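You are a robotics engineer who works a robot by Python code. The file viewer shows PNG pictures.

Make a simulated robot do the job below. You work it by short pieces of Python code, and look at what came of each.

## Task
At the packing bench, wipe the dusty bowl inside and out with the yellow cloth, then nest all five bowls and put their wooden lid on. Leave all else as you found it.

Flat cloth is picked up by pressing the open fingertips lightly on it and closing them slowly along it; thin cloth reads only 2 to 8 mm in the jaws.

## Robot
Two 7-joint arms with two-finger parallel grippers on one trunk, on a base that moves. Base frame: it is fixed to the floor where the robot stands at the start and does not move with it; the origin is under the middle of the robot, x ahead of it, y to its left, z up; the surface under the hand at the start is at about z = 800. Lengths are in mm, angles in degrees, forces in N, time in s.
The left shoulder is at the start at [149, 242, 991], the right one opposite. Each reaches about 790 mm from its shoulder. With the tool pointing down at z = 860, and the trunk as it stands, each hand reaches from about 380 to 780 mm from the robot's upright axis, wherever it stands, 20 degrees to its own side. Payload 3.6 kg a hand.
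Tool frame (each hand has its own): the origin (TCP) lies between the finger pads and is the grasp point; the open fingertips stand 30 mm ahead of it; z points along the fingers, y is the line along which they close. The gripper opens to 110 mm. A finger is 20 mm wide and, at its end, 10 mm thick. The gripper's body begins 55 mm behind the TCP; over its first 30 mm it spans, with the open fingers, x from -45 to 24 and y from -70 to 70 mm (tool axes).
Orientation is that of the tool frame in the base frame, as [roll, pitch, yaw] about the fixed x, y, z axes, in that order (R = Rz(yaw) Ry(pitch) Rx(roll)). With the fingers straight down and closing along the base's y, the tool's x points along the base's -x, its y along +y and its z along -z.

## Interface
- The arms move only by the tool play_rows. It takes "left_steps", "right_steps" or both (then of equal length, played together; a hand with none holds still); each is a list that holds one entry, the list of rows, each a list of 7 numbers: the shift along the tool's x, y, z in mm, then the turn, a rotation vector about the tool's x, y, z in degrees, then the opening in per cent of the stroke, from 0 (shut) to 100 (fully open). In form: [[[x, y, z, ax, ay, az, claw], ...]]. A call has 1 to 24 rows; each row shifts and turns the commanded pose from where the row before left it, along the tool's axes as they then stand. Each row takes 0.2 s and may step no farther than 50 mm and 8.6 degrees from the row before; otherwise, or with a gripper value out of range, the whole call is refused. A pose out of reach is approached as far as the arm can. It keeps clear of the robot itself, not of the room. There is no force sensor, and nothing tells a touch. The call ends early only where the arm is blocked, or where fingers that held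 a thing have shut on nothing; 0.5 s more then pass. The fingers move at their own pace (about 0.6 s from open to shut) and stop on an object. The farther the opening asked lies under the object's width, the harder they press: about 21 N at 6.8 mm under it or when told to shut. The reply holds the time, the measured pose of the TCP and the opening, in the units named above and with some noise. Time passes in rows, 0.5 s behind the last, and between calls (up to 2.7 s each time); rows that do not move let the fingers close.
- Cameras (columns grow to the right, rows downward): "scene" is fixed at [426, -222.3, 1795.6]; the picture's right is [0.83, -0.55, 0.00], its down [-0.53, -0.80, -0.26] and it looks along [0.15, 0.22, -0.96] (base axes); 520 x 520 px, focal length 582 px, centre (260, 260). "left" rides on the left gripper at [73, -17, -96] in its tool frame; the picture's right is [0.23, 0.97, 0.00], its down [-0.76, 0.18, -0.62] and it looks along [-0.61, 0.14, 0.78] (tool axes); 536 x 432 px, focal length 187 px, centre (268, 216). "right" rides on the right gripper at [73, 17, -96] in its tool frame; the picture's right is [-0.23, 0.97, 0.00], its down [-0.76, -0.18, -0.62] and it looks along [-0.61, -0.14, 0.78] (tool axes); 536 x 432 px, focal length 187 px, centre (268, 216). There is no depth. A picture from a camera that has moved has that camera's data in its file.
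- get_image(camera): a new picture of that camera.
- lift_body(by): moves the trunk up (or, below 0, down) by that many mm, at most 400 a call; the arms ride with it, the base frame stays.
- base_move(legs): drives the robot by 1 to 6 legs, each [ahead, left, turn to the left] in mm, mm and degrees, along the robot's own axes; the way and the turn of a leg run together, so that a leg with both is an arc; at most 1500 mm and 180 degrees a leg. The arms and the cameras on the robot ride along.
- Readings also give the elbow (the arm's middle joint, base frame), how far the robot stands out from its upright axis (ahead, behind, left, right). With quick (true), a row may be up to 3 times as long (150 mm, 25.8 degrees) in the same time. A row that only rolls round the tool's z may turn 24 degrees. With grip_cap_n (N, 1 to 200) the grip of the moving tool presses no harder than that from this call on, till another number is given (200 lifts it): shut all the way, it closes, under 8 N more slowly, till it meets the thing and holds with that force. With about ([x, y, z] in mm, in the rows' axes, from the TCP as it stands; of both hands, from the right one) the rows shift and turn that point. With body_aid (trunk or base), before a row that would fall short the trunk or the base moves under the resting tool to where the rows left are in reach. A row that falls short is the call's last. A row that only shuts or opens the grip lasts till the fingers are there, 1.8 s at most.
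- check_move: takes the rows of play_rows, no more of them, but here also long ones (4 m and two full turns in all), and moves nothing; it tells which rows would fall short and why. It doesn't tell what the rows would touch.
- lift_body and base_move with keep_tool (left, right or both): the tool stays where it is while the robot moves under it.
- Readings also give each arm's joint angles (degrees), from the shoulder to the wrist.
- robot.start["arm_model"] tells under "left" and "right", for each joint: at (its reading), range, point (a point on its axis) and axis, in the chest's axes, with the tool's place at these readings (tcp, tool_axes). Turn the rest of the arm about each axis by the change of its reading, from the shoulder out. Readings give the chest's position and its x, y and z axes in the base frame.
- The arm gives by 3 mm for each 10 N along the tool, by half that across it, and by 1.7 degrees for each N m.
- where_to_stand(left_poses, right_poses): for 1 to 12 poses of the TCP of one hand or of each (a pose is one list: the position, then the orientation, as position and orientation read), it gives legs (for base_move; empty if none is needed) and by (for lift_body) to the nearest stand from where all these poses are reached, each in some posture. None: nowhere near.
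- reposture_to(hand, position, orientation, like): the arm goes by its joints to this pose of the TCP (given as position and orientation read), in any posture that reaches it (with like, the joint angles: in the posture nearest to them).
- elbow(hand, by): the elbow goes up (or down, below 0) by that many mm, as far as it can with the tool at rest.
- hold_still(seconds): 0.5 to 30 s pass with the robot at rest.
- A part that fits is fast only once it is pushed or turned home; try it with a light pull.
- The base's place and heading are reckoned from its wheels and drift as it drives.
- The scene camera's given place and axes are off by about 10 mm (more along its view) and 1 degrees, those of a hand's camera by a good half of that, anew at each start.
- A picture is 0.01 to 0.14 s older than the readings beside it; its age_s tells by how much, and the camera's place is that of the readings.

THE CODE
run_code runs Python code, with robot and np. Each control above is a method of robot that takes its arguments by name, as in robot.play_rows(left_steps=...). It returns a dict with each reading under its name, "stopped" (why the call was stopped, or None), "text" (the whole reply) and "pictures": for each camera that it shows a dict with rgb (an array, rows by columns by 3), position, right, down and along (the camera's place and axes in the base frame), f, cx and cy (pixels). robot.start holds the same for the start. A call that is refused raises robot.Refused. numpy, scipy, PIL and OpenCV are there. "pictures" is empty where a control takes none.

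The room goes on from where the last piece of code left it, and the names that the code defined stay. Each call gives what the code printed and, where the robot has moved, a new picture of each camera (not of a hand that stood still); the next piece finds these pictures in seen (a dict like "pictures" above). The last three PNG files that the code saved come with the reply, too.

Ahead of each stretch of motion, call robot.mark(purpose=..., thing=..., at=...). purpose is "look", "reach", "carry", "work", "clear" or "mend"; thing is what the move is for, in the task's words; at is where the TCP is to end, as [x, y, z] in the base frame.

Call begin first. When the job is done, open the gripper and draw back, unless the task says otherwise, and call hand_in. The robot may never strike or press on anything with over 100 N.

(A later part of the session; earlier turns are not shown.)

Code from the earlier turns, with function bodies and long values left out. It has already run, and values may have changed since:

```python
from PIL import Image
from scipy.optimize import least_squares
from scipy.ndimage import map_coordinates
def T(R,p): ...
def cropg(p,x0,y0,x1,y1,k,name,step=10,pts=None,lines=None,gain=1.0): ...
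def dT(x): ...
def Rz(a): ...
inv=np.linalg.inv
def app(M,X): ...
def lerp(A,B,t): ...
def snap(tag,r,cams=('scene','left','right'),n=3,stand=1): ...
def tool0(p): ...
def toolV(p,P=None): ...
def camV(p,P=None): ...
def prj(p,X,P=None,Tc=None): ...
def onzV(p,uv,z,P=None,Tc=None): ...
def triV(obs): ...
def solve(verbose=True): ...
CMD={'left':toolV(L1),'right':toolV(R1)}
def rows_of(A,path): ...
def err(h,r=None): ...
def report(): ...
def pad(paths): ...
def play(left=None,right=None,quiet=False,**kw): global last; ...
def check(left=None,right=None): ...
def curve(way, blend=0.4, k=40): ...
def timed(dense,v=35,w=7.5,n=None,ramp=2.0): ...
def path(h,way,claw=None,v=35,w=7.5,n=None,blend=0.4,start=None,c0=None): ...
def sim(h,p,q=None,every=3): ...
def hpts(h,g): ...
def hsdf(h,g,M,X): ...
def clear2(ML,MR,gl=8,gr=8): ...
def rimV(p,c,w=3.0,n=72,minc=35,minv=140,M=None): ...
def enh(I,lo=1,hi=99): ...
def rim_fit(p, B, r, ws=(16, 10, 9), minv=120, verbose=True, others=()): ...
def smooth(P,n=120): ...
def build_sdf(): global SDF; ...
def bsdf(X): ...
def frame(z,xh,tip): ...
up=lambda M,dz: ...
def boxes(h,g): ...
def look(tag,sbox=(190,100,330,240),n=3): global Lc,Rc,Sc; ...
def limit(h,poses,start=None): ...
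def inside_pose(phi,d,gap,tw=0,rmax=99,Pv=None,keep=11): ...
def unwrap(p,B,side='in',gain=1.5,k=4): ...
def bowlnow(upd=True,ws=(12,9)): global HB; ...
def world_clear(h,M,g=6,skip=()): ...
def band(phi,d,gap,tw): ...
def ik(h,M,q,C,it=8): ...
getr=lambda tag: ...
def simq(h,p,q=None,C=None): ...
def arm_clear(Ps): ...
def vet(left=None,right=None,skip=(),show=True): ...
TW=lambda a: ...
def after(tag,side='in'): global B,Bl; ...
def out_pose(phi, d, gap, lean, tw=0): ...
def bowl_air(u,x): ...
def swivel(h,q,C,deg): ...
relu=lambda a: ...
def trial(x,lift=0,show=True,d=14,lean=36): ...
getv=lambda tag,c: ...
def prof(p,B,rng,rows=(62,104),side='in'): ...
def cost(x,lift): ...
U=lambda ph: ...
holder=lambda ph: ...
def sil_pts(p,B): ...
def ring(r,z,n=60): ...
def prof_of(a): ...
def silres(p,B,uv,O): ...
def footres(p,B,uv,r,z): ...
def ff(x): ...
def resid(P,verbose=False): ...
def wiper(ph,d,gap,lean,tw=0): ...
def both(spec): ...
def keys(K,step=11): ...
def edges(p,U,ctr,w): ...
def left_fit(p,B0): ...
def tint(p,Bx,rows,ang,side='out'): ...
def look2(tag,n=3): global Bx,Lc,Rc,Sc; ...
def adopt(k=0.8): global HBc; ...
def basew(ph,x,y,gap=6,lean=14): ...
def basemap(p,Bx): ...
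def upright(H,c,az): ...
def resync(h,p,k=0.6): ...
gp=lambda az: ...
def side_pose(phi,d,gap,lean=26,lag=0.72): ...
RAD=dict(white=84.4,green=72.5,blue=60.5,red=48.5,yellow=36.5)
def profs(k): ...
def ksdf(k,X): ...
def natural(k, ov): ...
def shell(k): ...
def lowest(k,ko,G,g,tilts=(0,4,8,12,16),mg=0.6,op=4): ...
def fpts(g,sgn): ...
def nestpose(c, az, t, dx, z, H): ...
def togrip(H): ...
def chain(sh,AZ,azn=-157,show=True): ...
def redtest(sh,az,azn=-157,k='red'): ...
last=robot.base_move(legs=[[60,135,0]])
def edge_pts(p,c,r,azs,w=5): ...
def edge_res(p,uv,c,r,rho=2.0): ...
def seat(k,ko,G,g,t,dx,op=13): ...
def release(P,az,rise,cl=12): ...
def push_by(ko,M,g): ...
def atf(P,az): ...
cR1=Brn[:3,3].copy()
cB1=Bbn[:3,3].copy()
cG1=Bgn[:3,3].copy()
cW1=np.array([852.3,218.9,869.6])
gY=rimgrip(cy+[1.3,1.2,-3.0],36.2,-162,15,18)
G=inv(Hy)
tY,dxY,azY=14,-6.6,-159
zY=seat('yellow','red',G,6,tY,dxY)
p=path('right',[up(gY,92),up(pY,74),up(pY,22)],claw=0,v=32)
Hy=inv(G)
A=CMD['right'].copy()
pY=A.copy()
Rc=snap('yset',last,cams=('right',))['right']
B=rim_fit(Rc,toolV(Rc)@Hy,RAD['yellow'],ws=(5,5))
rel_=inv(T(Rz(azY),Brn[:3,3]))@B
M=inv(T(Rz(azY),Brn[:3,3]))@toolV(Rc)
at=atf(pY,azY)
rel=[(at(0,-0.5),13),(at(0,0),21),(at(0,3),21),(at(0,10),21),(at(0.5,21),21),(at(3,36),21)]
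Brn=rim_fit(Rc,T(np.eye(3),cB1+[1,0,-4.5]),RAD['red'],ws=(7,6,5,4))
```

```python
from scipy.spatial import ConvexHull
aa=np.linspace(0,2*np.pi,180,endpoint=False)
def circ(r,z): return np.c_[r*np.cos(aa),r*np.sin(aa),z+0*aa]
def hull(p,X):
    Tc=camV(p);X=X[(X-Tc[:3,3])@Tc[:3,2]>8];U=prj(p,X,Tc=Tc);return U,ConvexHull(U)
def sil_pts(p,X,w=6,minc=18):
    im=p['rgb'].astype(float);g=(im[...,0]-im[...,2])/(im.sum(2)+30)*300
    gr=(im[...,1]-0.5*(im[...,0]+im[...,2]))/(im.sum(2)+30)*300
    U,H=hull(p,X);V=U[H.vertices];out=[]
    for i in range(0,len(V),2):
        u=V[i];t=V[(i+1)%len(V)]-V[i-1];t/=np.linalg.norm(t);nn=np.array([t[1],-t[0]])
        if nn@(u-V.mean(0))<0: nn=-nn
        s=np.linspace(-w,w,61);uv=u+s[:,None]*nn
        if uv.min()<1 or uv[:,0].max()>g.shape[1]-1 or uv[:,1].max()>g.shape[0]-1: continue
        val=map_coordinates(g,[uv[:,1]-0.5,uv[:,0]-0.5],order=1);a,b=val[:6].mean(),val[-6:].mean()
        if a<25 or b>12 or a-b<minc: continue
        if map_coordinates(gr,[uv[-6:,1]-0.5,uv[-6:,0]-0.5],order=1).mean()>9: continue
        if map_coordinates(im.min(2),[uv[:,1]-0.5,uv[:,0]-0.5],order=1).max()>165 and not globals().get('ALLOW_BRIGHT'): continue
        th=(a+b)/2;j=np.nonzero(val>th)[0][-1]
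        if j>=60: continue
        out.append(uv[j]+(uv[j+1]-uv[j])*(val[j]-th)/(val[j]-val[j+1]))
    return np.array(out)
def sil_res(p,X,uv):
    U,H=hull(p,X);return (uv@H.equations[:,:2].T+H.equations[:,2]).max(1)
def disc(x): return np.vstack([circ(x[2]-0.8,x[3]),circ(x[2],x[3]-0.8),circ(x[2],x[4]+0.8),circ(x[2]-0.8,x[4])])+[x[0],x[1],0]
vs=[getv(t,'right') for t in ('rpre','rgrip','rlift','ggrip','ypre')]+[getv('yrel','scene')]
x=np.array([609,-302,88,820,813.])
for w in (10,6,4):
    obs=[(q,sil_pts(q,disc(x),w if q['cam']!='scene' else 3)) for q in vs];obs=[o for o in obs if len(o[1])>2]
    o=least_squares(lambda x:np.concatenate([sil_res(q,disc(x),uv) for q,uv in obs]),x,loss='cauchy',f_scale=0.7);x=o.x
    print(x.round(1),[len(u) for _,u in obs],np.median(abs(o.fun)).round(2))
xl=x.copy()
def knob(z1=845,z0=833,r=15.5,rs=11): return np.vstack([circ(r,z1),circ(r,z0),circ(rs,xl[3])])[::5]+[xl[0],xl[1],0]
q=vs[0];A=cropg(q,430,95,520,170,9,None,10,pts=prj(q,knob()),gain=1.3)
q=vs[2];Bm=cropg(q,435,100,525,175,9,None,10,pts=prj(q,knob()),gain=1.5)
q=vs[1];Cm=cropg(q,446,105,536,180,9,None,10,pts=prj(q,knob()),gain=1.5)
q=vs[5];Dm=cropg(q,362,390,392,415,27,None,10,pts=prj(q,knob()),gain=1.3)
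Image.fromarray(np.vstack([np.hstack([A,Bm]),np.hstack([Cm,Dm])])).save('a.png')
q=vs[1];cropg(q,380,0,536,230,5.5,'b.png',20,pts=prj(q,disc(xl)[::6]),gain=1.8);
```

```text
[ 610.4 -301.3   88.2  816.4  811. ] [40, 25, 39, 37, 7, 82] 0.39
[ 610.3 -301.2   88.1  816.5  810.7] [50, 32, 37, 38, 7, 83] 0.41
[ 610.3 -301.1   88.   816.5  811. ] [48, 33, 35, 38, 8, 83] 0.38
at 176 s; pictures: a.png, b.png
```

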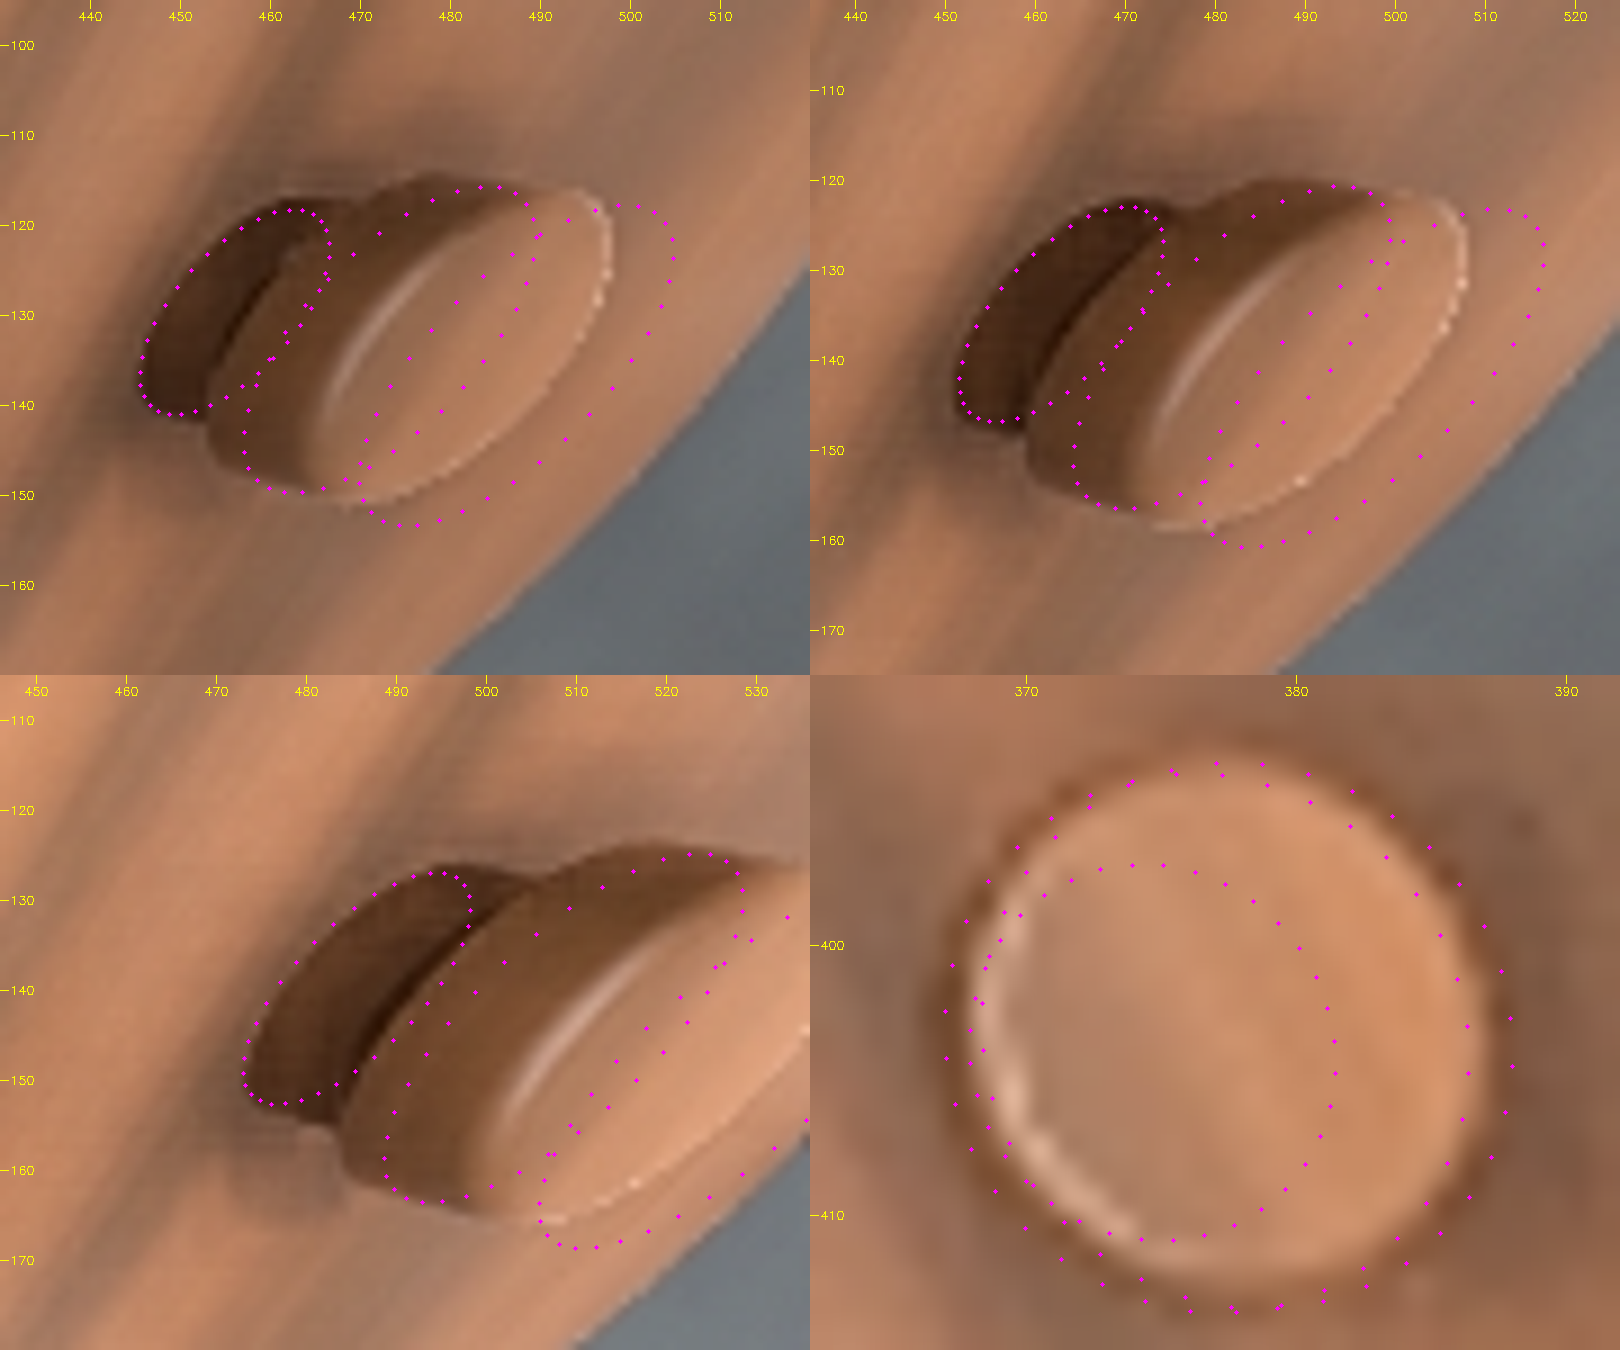

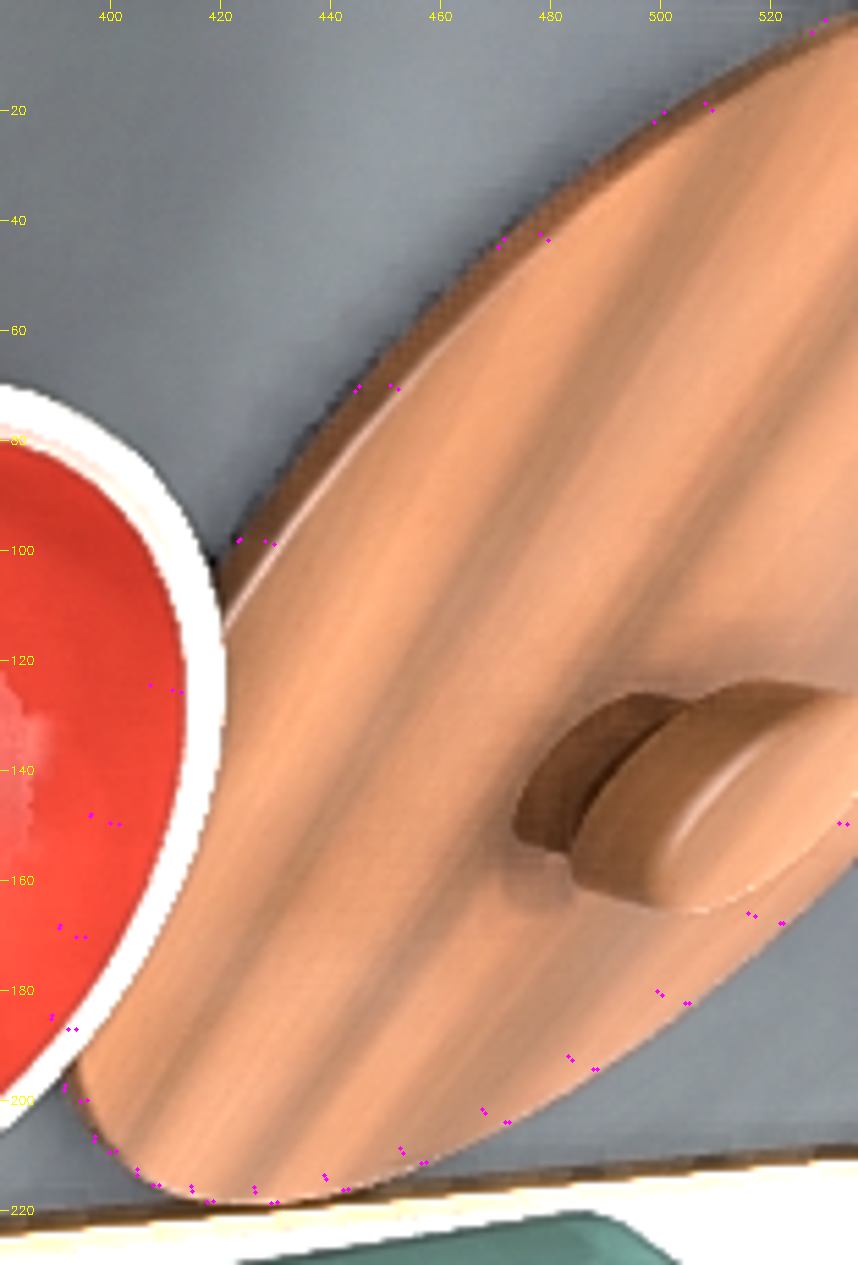

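```python
def knobgrip(c,yaw,tilt=14,zt=15.5):
    # c: centre of the knob's head; the wrist leans toward the tool's -x
    t=np.radians(tilt);R=np.stack([[np.cos(t),0,np.sin(t)],[0,-1,0],[np.sin(t),0,-np.cos(t)]],1)
    return T(Rz(yaw)@R,c)@T(np.eye(3),[0,0,-zt])
cK=np.array([610.3,-301.1,835.])
for yw in (30,45,60):
    gL=knobgrip(cK,yw);pL=knobgrip([852.2,219.2,895.5],25)
    A=up(CMD['right'],18);A[:2,3]+=[-15,-35]
    p=path('right',[A,up(gL,75),up(gL,36)],claw=48,v=38)
    p1=path('right',[gL],claw=48,start=p[-1][0]);p2=path('right',[up(gL,100),up(pL,40),pL],claw=0,start=gL)
    print(yw,len(p),len(p2));vet(right=p+p1+p2,skip=('green','red','yellow','white'))
    S=simq('right',p+p1+p2);print(S[len(p)+len(p1)-1][0].round(),S[-1][0].round())
print(np.round(gL,2),np.linalg.det(gL[:3,:3]))
```

```text
30 18 22
rows 43 hand-hand (np.float64(223.9), 'motor', 'cam', 0)
right ik 0.0 margins [61. 28. 35. 38. 47. 75. 81.] arm 141 red hand (92.3, 'bench', 'motor') end elbow [ 588.   12. 1130.]
[ 102.   91. -112.   92. -101.   68.  -51.] [  98.    5.  -97.   51. -116.   83.   -1.]
45 18 22
rows 43 hand-hand (np.float64(223.9), 'motor', 'cam', 0)
right ik 0.0 margins [60. 28. 35. 39. 48. 75. 81.] arm 145 red hand (92.3, 'bench', 'motor') end elbow [ 588.   12. 1131.]
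[ 102.   90. -112.   88.  -97.   71.  -71.] [  99.    5.  -98.   51. -115.   82.   -1.]
60 18 22
rows 43 hand-hand (np.float64(223.9), 'motor', 'cam', 0)
right ik 0.0 margins [59. 28. 34. 41. 50. 72. 80.] arm 150 red hand (92.3, 'bench', 'motor') end elbow [ 588.   13. 1133.]
[ 103.   87. -113.   84.  -95.   75.  -90.] [  99.    5.  -99.   51. -114.   82.   -1.]
[[   0.5    0.9    0.1  608.4]
 [   0.8   -0.5    0.2 -304.4]
 [   0.2    0.    -1.   850. ]
 [   0.     0.     0.     1. ]] 1.0000000000000002
at 176 s; pictures: none, as the robot has not moved
```

```python
gL=knobgrip(cK,45)
A=up(CMD['right'],18);A[:2,3]+=[-15,-35]
p=path('right',[A,up(gL,75),up(gL,34)],claw=48,v=38)
p=[(M,21 if i<2 else 48) for i,(M,c) in enumerate(p)]
print([M[:3,3].round().tolist() for M,c in p])
if vet(right=p,skip=('green','red','yellow')):
    robot.mark(purpose='reach',thing='wooden lid',at=[float(v) for v in gL[:3,3].round()])
    if play(right=p):
        look('lpre',sbox=(240,10,400,170))
        cropg(Rc,130,20,430,280,4.6,'b.png',20,pts=prj(Rc,np.vstack([knob(841,829,16,12),disc(xl)[:180:4]])),gain=1.2)
```

```text
[[824.0, 200.0, 915.0], [815.0, 179.0, 923.0], [800.0, 145.0, 925.0], [786.0, 111.0, 926.0], [771.0, 77.0, 926.0], [757.0, 43.0, 927.0], [742.0, 9.0, 927.0], [727.0, -24.0, 927.0], [713.0, -58.0, 926.0], [698.0, -92.0, 926.0], [684.0, -126.0, 926.0], [669.0, -160.0, 926.0], [655.0, -194.0, 925.0], [640.0, -228.0, 923.0], [626.0, -261.0, 921.0], [611.0, -295.0, 915.0], [608.0, -304.0, 896.0], [608.0, -304.0, 884.0]]
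rows 18 hand-hand (np.float64(223.9), 'motor', 'cam', 0)
right ik 0.0 margins [62. 29. 38. 41. 52. 75. 81.] arm 176 white hand (10.9, 'white', 'f-') end elbow [ 296. -301. 1138.]
left [ 540.3  435.  1010.5] open 66.1 err [-0.3 -0.4  0.7] [-0.1  0.1  0. ] q [ 108.   57.  -86.  136.  136. -103.   96.] elb [ 464.  743. 1173.]
right [ 608.6 -305.3  884.4] open 52.7 err [ 0.9 -1.6  0.6] [ 0.1  0.3 -0.2] q [ 100.   91. -104.   90. -101.   79.  -72.] elb [ 299. -301. 1138.]
t 180.1 chest [255.0, 252.8, 1149.0] stopped None
at 180 s; pictures: scene, right, a.png, c.png, b.png
```

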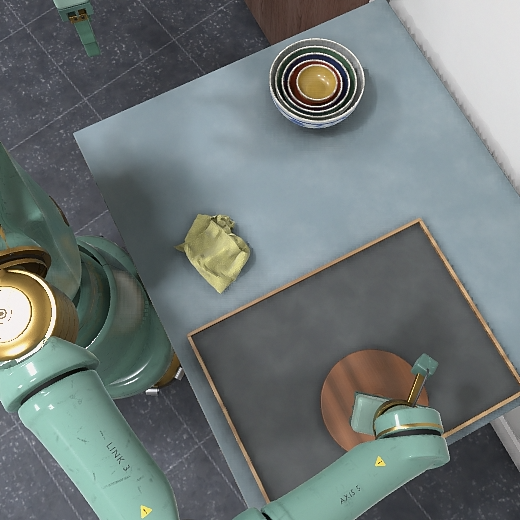

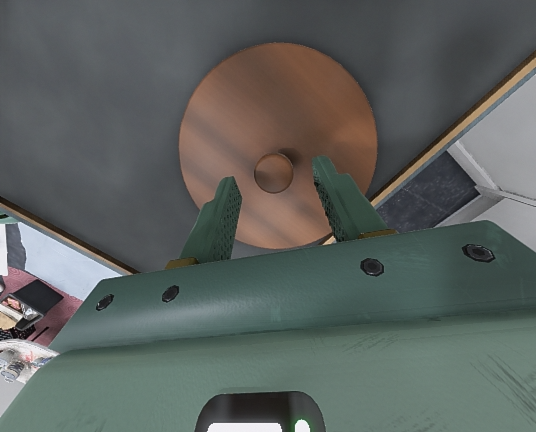

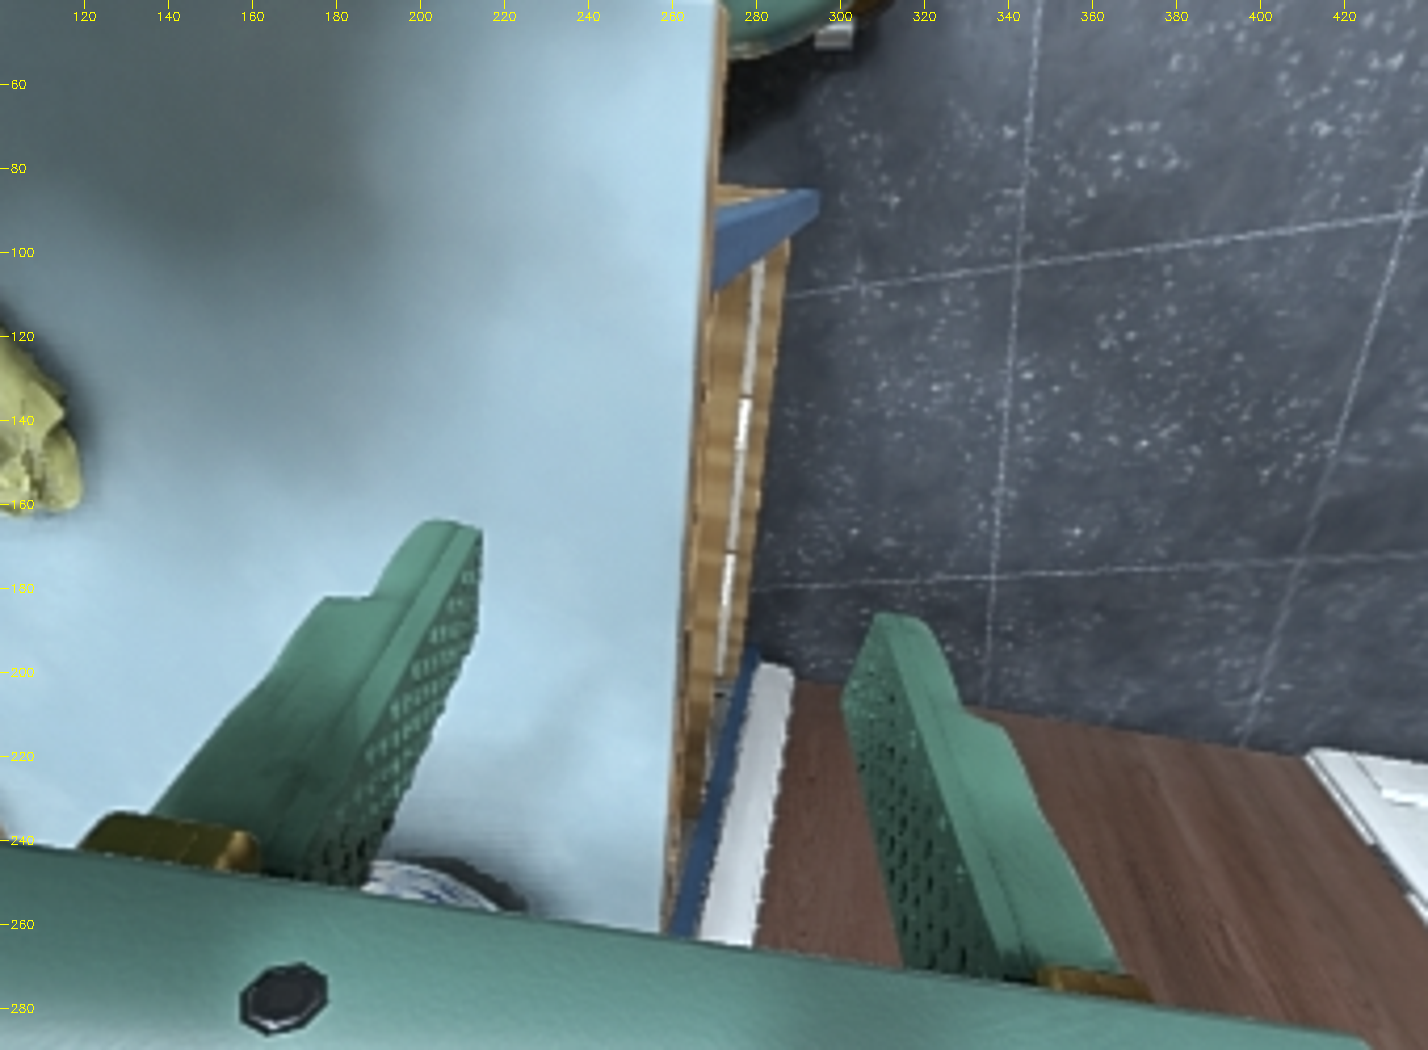

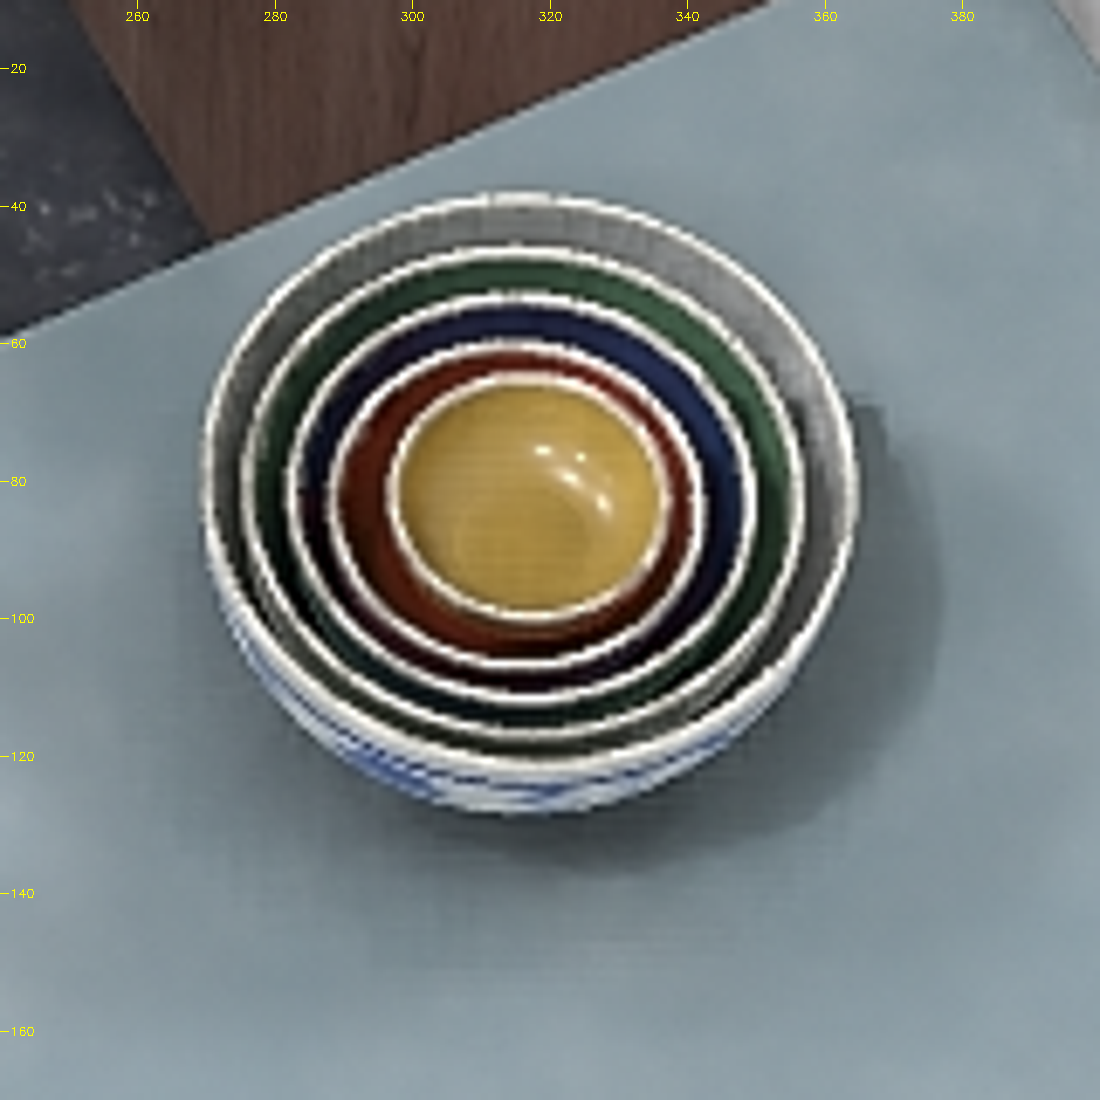

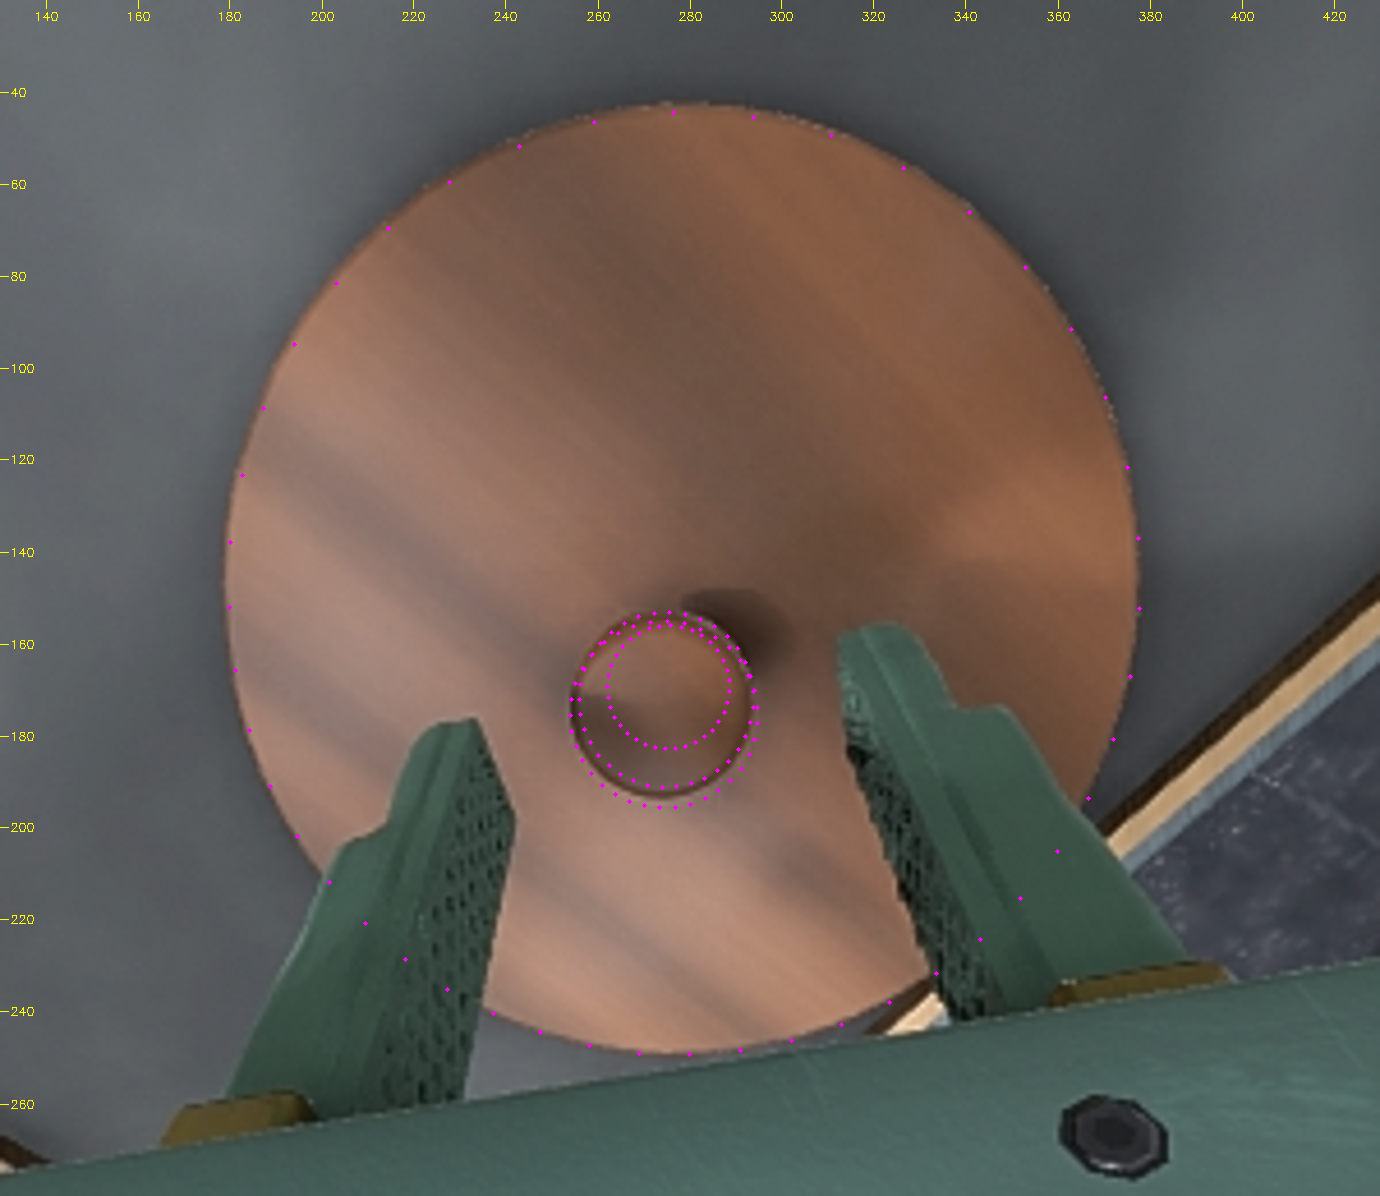

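```python
D0=disc([0,0,88,0,-5.7])
def lid_fit(p,L,ws=(8,5,4),others=(),tp=0.3):
    for w in ws:
        obs=[(q,sil_pts(q,app(L,D0),w if q['cam']!='scene' else 3)) for q in (p,)+tuple(others)];obs=[o for o in obs if len(o[1])>4]
        o=least_squares(lambda x:np.r_[np.concatenate([sil_res(q,app(L@dT(np.r_[x,0]),D0),uv) for q,uv in obs]),x*0.02],np.zeros(5),loss='cauchy',f_scale=0.5,diff_step=None,x_scale=1,jac='3-point');L=L@dT(np.r_[o.x,0])
    print('lid',[len(u) for _,u in obs],np.median(abs(o.fun)).round(2),L[:3,3],np.round(L[:3,2],3).tolist());return L
L=lid_fit(Rc,T(np.eye(3),[xl[0],xl[1],xl[3]]))
cK=np.array([L[0,3],L[1,3],835.])
gL=knobgrip(cK+[-0.3,1.3,-1.3],45)
A=CMD['right'].copy()
robot.mark(purpose='reach',thing='wooden lid',at=[float(v) for v in gL[:3,3].round()])
play(right=[(lerp(A,gL,t),48) for t in (0.25,0.6,0.88,1)]+[(gL,35),(gL,0)])
Rc=snap('lgrip',last,cams=('right',))['right']
L=lid_fit(Rc,L);Hl=inv(toolV(Rc))@L;print(Hl[:3,3],np.round(Hl[:3,2],3).tolist())
cropg(Rc,130,0,430,280,4,'a.png',20,gain=1.3)
if 26<last['right_opening']<35:
    robot.mark(purpose='carry',thing='wooden lid',at=[849.,218.,910.])
    play(right=[(up(gL,z),0) for z in (4,12,24)])
    V=snap('llift',last);Rc=V['right']
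    L=lid_fit(Rc,toolV(Rc)@Hl);Hl=inv(toolV(Rc))@L;print(Hl[:3,3],np.round(Hl[:3,2],3).tolist())
    cropg(Rc,130,0,430,280,4,'b.png',20,gain=1.3)
```

```text
lid [64] 0.11 [ 610.2 -300.3  816.9] [0.003, -0.003, 1.0]
left [ 540.3  435.1 1010.4] open 66.1 err [-0.3 -0.3  0.6] [-0.1  0.1  0. ] q [ 108.   57.  -86.  136.  136. -103.   96.] elb [ 464.  743. 1173.]
right [ 606.  -302.6  852.6] open 30.8 err [-1.1 -0.9  3.7] [-0.   0.2 -0.2] q [  96.   90. -106.   88.  -98.   71.  -71.] elb [ 304. -299. 1140.]
t 182.2 chest [254.9, 253.0, 1149.0] stopped None
lid [61] 0.08 [ 609.2 -299.2  816.8] [0.005, -0.008, 1.0]
[-3.9 -0.2 35.2] [0.237, 0.005, -0.971]
left [ 540.5  434.8 1010.4] open 66.1 err [-0.1 -0.6  0.6] [-0.1  0.1  0. ] q [ 108.   57.  -86.  136.  136. -103.   96.] elb [ 464.  743. 1173.]
right [ 605.5 -302.6  874.4] open 30.8 err [-1.6 -1.   1.5] [ 0.1  0.4 -0.2] q [  98.   91. -103.   90. -100.   77.  -72.] elb [ 296. -302. 1137.]
t 183.4 chest [255.2, 252.6, 1148.9] stopped None
lid [60] 0.1 [ 608.4 -300.2  838.8] [0.004, -0.011, 1.0]
[-4.1 -0.2 35.2] [0.233, 0.006, -0.972]
at 183 s; pictures: scene, right, a.png, b.png
```

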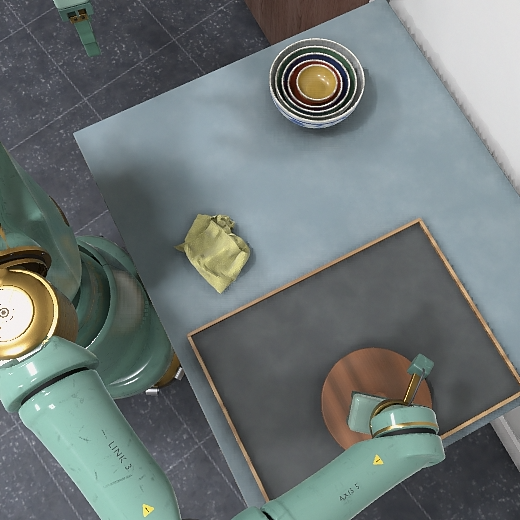

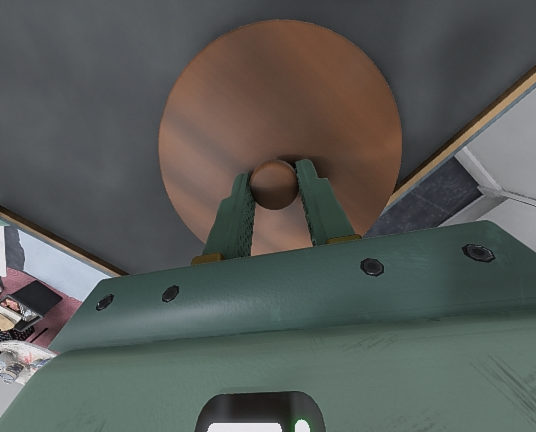

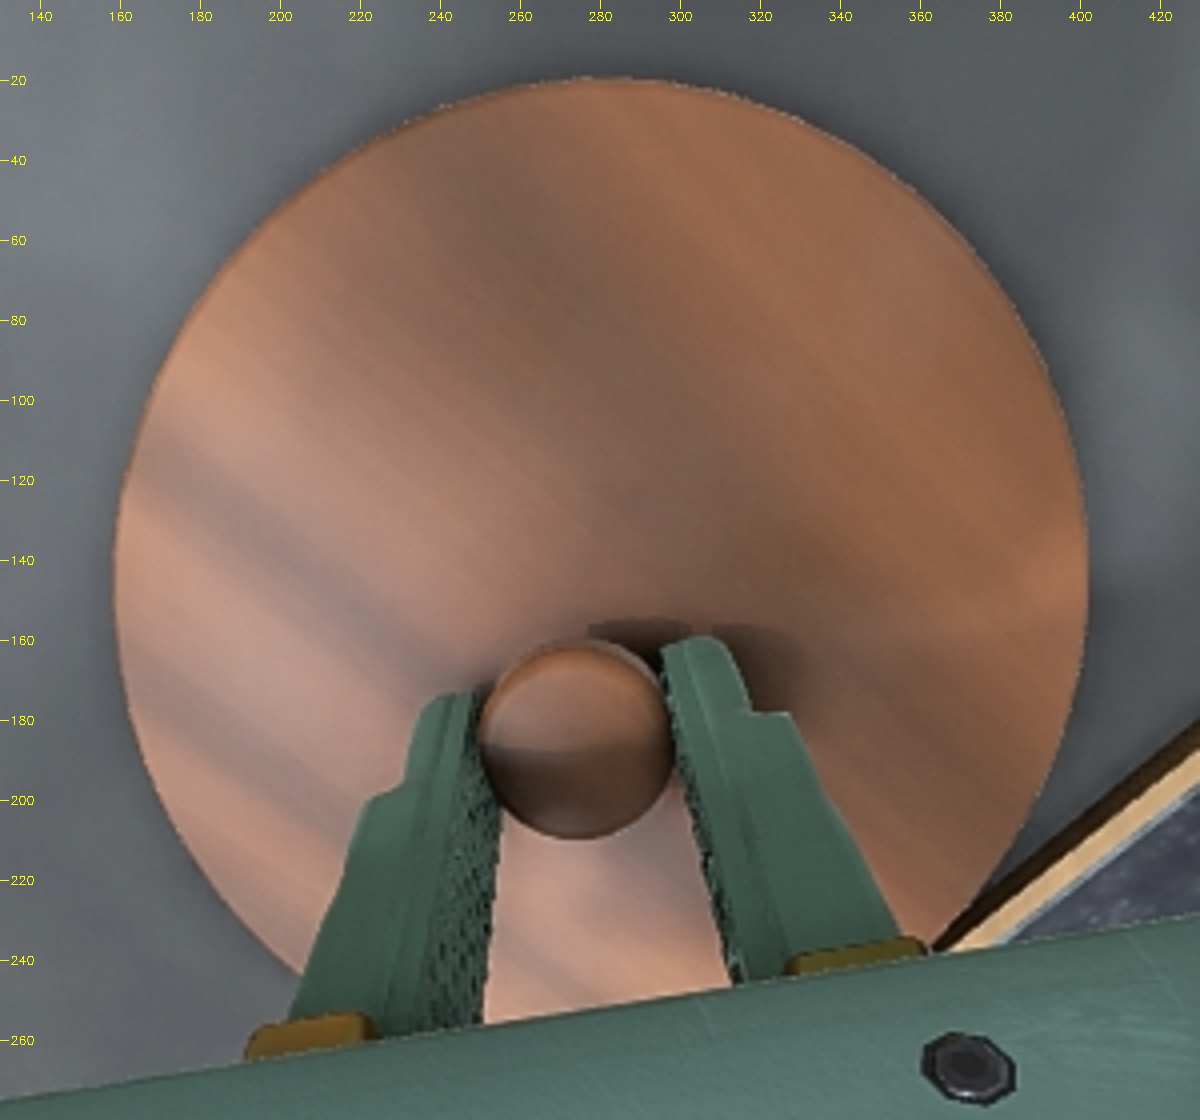

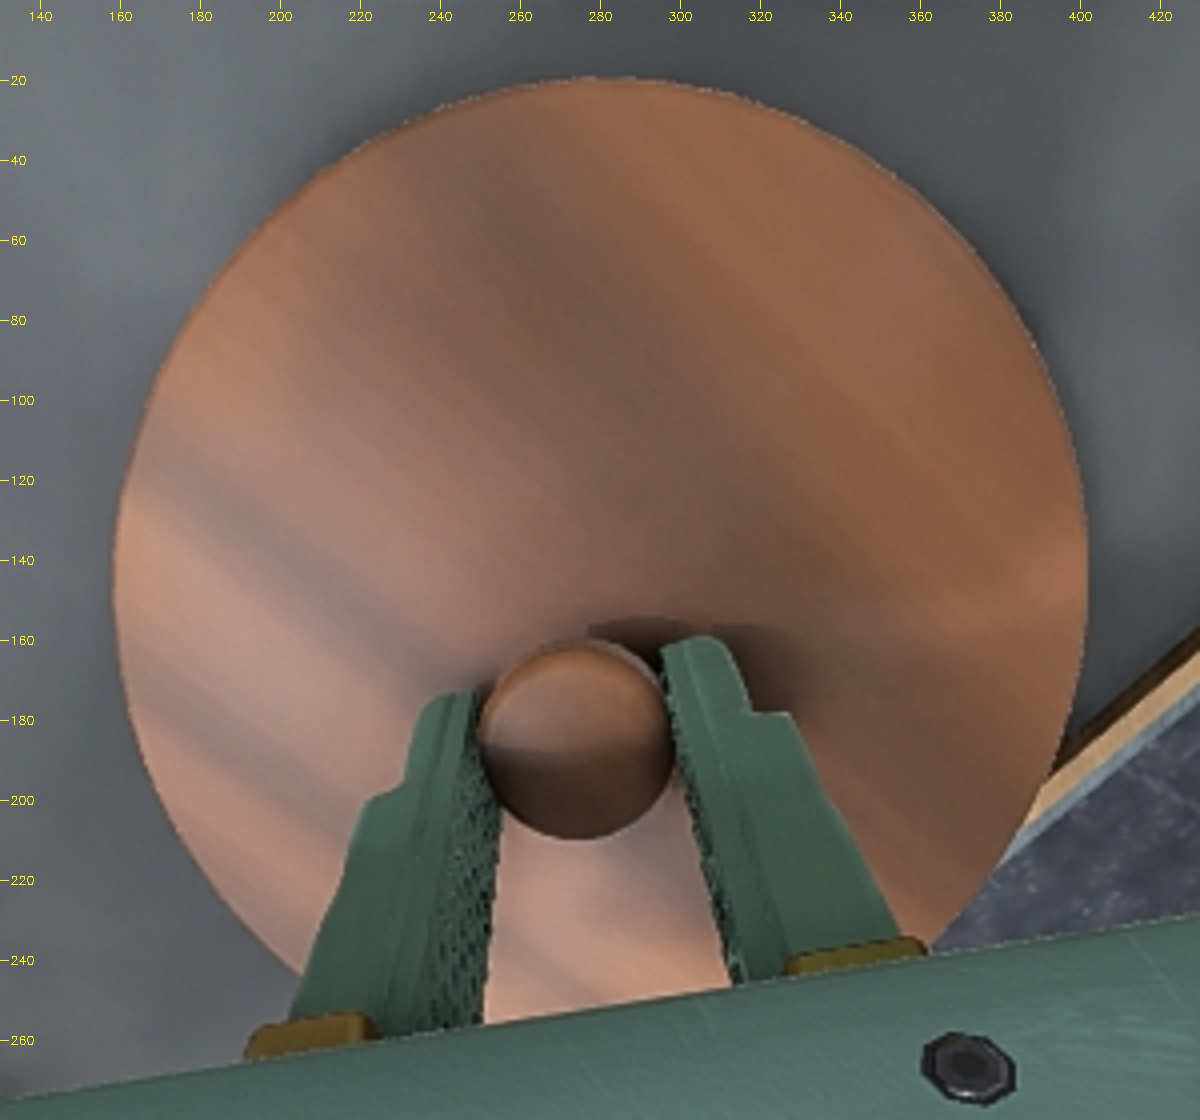

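```python
cW1=np.array([852.2,219.1,869.7])
Hl0=lerp(Hl,inv(toolV(getv('lgrip','right')))@T(np.eye(3),[609.2,-299.2,816.8]),0.5)
def lidpose(c,yaw,H):
    M=inv(H);a=np.degrees(np.arctan2(M[1,0],M[0,0]));return T(Rz(yaw-a),c)@M
pL=lidpose([cW1[0]+0.9,cW1[1]+1.1,877.2],25,Hl0)
p=path('right',[up(gL,88),up(pL,44),up(pL,11)],claw=0,v=34)
for M,c in p:
    Y=app(M@Hl,np.vstack([D0,circ(81,-10)]));print(M[:3,3].round(),'low',Y[:,2].min().round(),round(ksdf('white',Y-cW1).min(),1))
if vet(right=p,skip=('green','red','yellow')):
    robot.mark(purpose='carry',thing='wooden lid',at=[float(v) for v in pL[:3,3].round()])
    play(right=p)
    look('lhov',sbox=(240,10,400,170))
    L=lid_fit(Rc,toolV(Rc)@Hl);H=inv(toolV(Rc))@L;print(H[:3,3],np.round(H[:3,2],3).tolist())
    cropg(Sc,250,20,380,140,9,'c.png',20,pts=prj(Sc,app(L,circ(88,0)[::4])))
    cropg(Rc,130,0,430,280,4,'b.png',20,gain=1.2)
    cropg(Lc,120,200,300,290,7,'a.png',20)
```

```text
[ 607. -302.  884.] low 838.0 213.9
[ 607. -302.  906.] low 860.0 213.2
[ 617. -280.  926.] low 880.0 213.4
[ 631. -251.  932.] low 886.0 213.8
[ 645. -220.  936.] low 890.0 214.2
[ 659. -190.  939.] low 893.0 214.5
[ 674. -159.  941.] low 895.0 214.7
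[ 688. -129.  943.] low 897.0 208.8
[702. -98. 944.] low 899.0 175.9
[716. -68. 946.] low 900.0 143.3
[730. -37. 947.] low 901.0 111.4
[745.  -7. 948.] low 902.0 80.8
[759.  24. 949.] low 903.0 54.1
[773.  54. 950.] low 904.0 36.0
[787.  85. 951.] low 905.0 34.7
[801. 115. 951.] low 906.0 35.1
[816. 146. 951.] low 906.0 35.0
[830. 177. 951.] low 905.0 34.2
[844. 207. 948.] low 902.0 31.3
[849. 218. 935.] low 889.0 17.8
[849. 218. 923.] low 878.0 6.8
rows 21 hand-hand (np.float64(251.4), 'motor', 'ball', 20)
right ik 0.0 margins [ 67.  28.  45.  39.  44.  75. 100.] arm 176 red hand (20.0, 'white', 'f-') end elbow [ 588.   13. 1131.]
left [ 540.7  435.4 1010.2] open 66.1 err [-0.2  0.2  0.4] [-0.1  0.1  0. ] q [ 108.   57.  -86.  136.  136. -103.   96.] elb [ 464.  743. 1173.]
right [847.6 218.2 922.7] open 30.8 err [-1.9 -0.2 -0.1] [0.2 0.2 0.2] q [  98.    6.  -93.   52. -120.   87.   -3.] elb [ 586.    8. 1129.]
t 187.9 chest [254.5, 253.8, 1148.6] stopped None
lid [65] 0.09 [851.1 220.1 887. ] [0.001, -0.006, 1.0]
[-4.1 -0.1 36.1] [0.234, 0.003, -0.972]
at 188 s; pictures: scene, right, c.png, b.png, a.png
```

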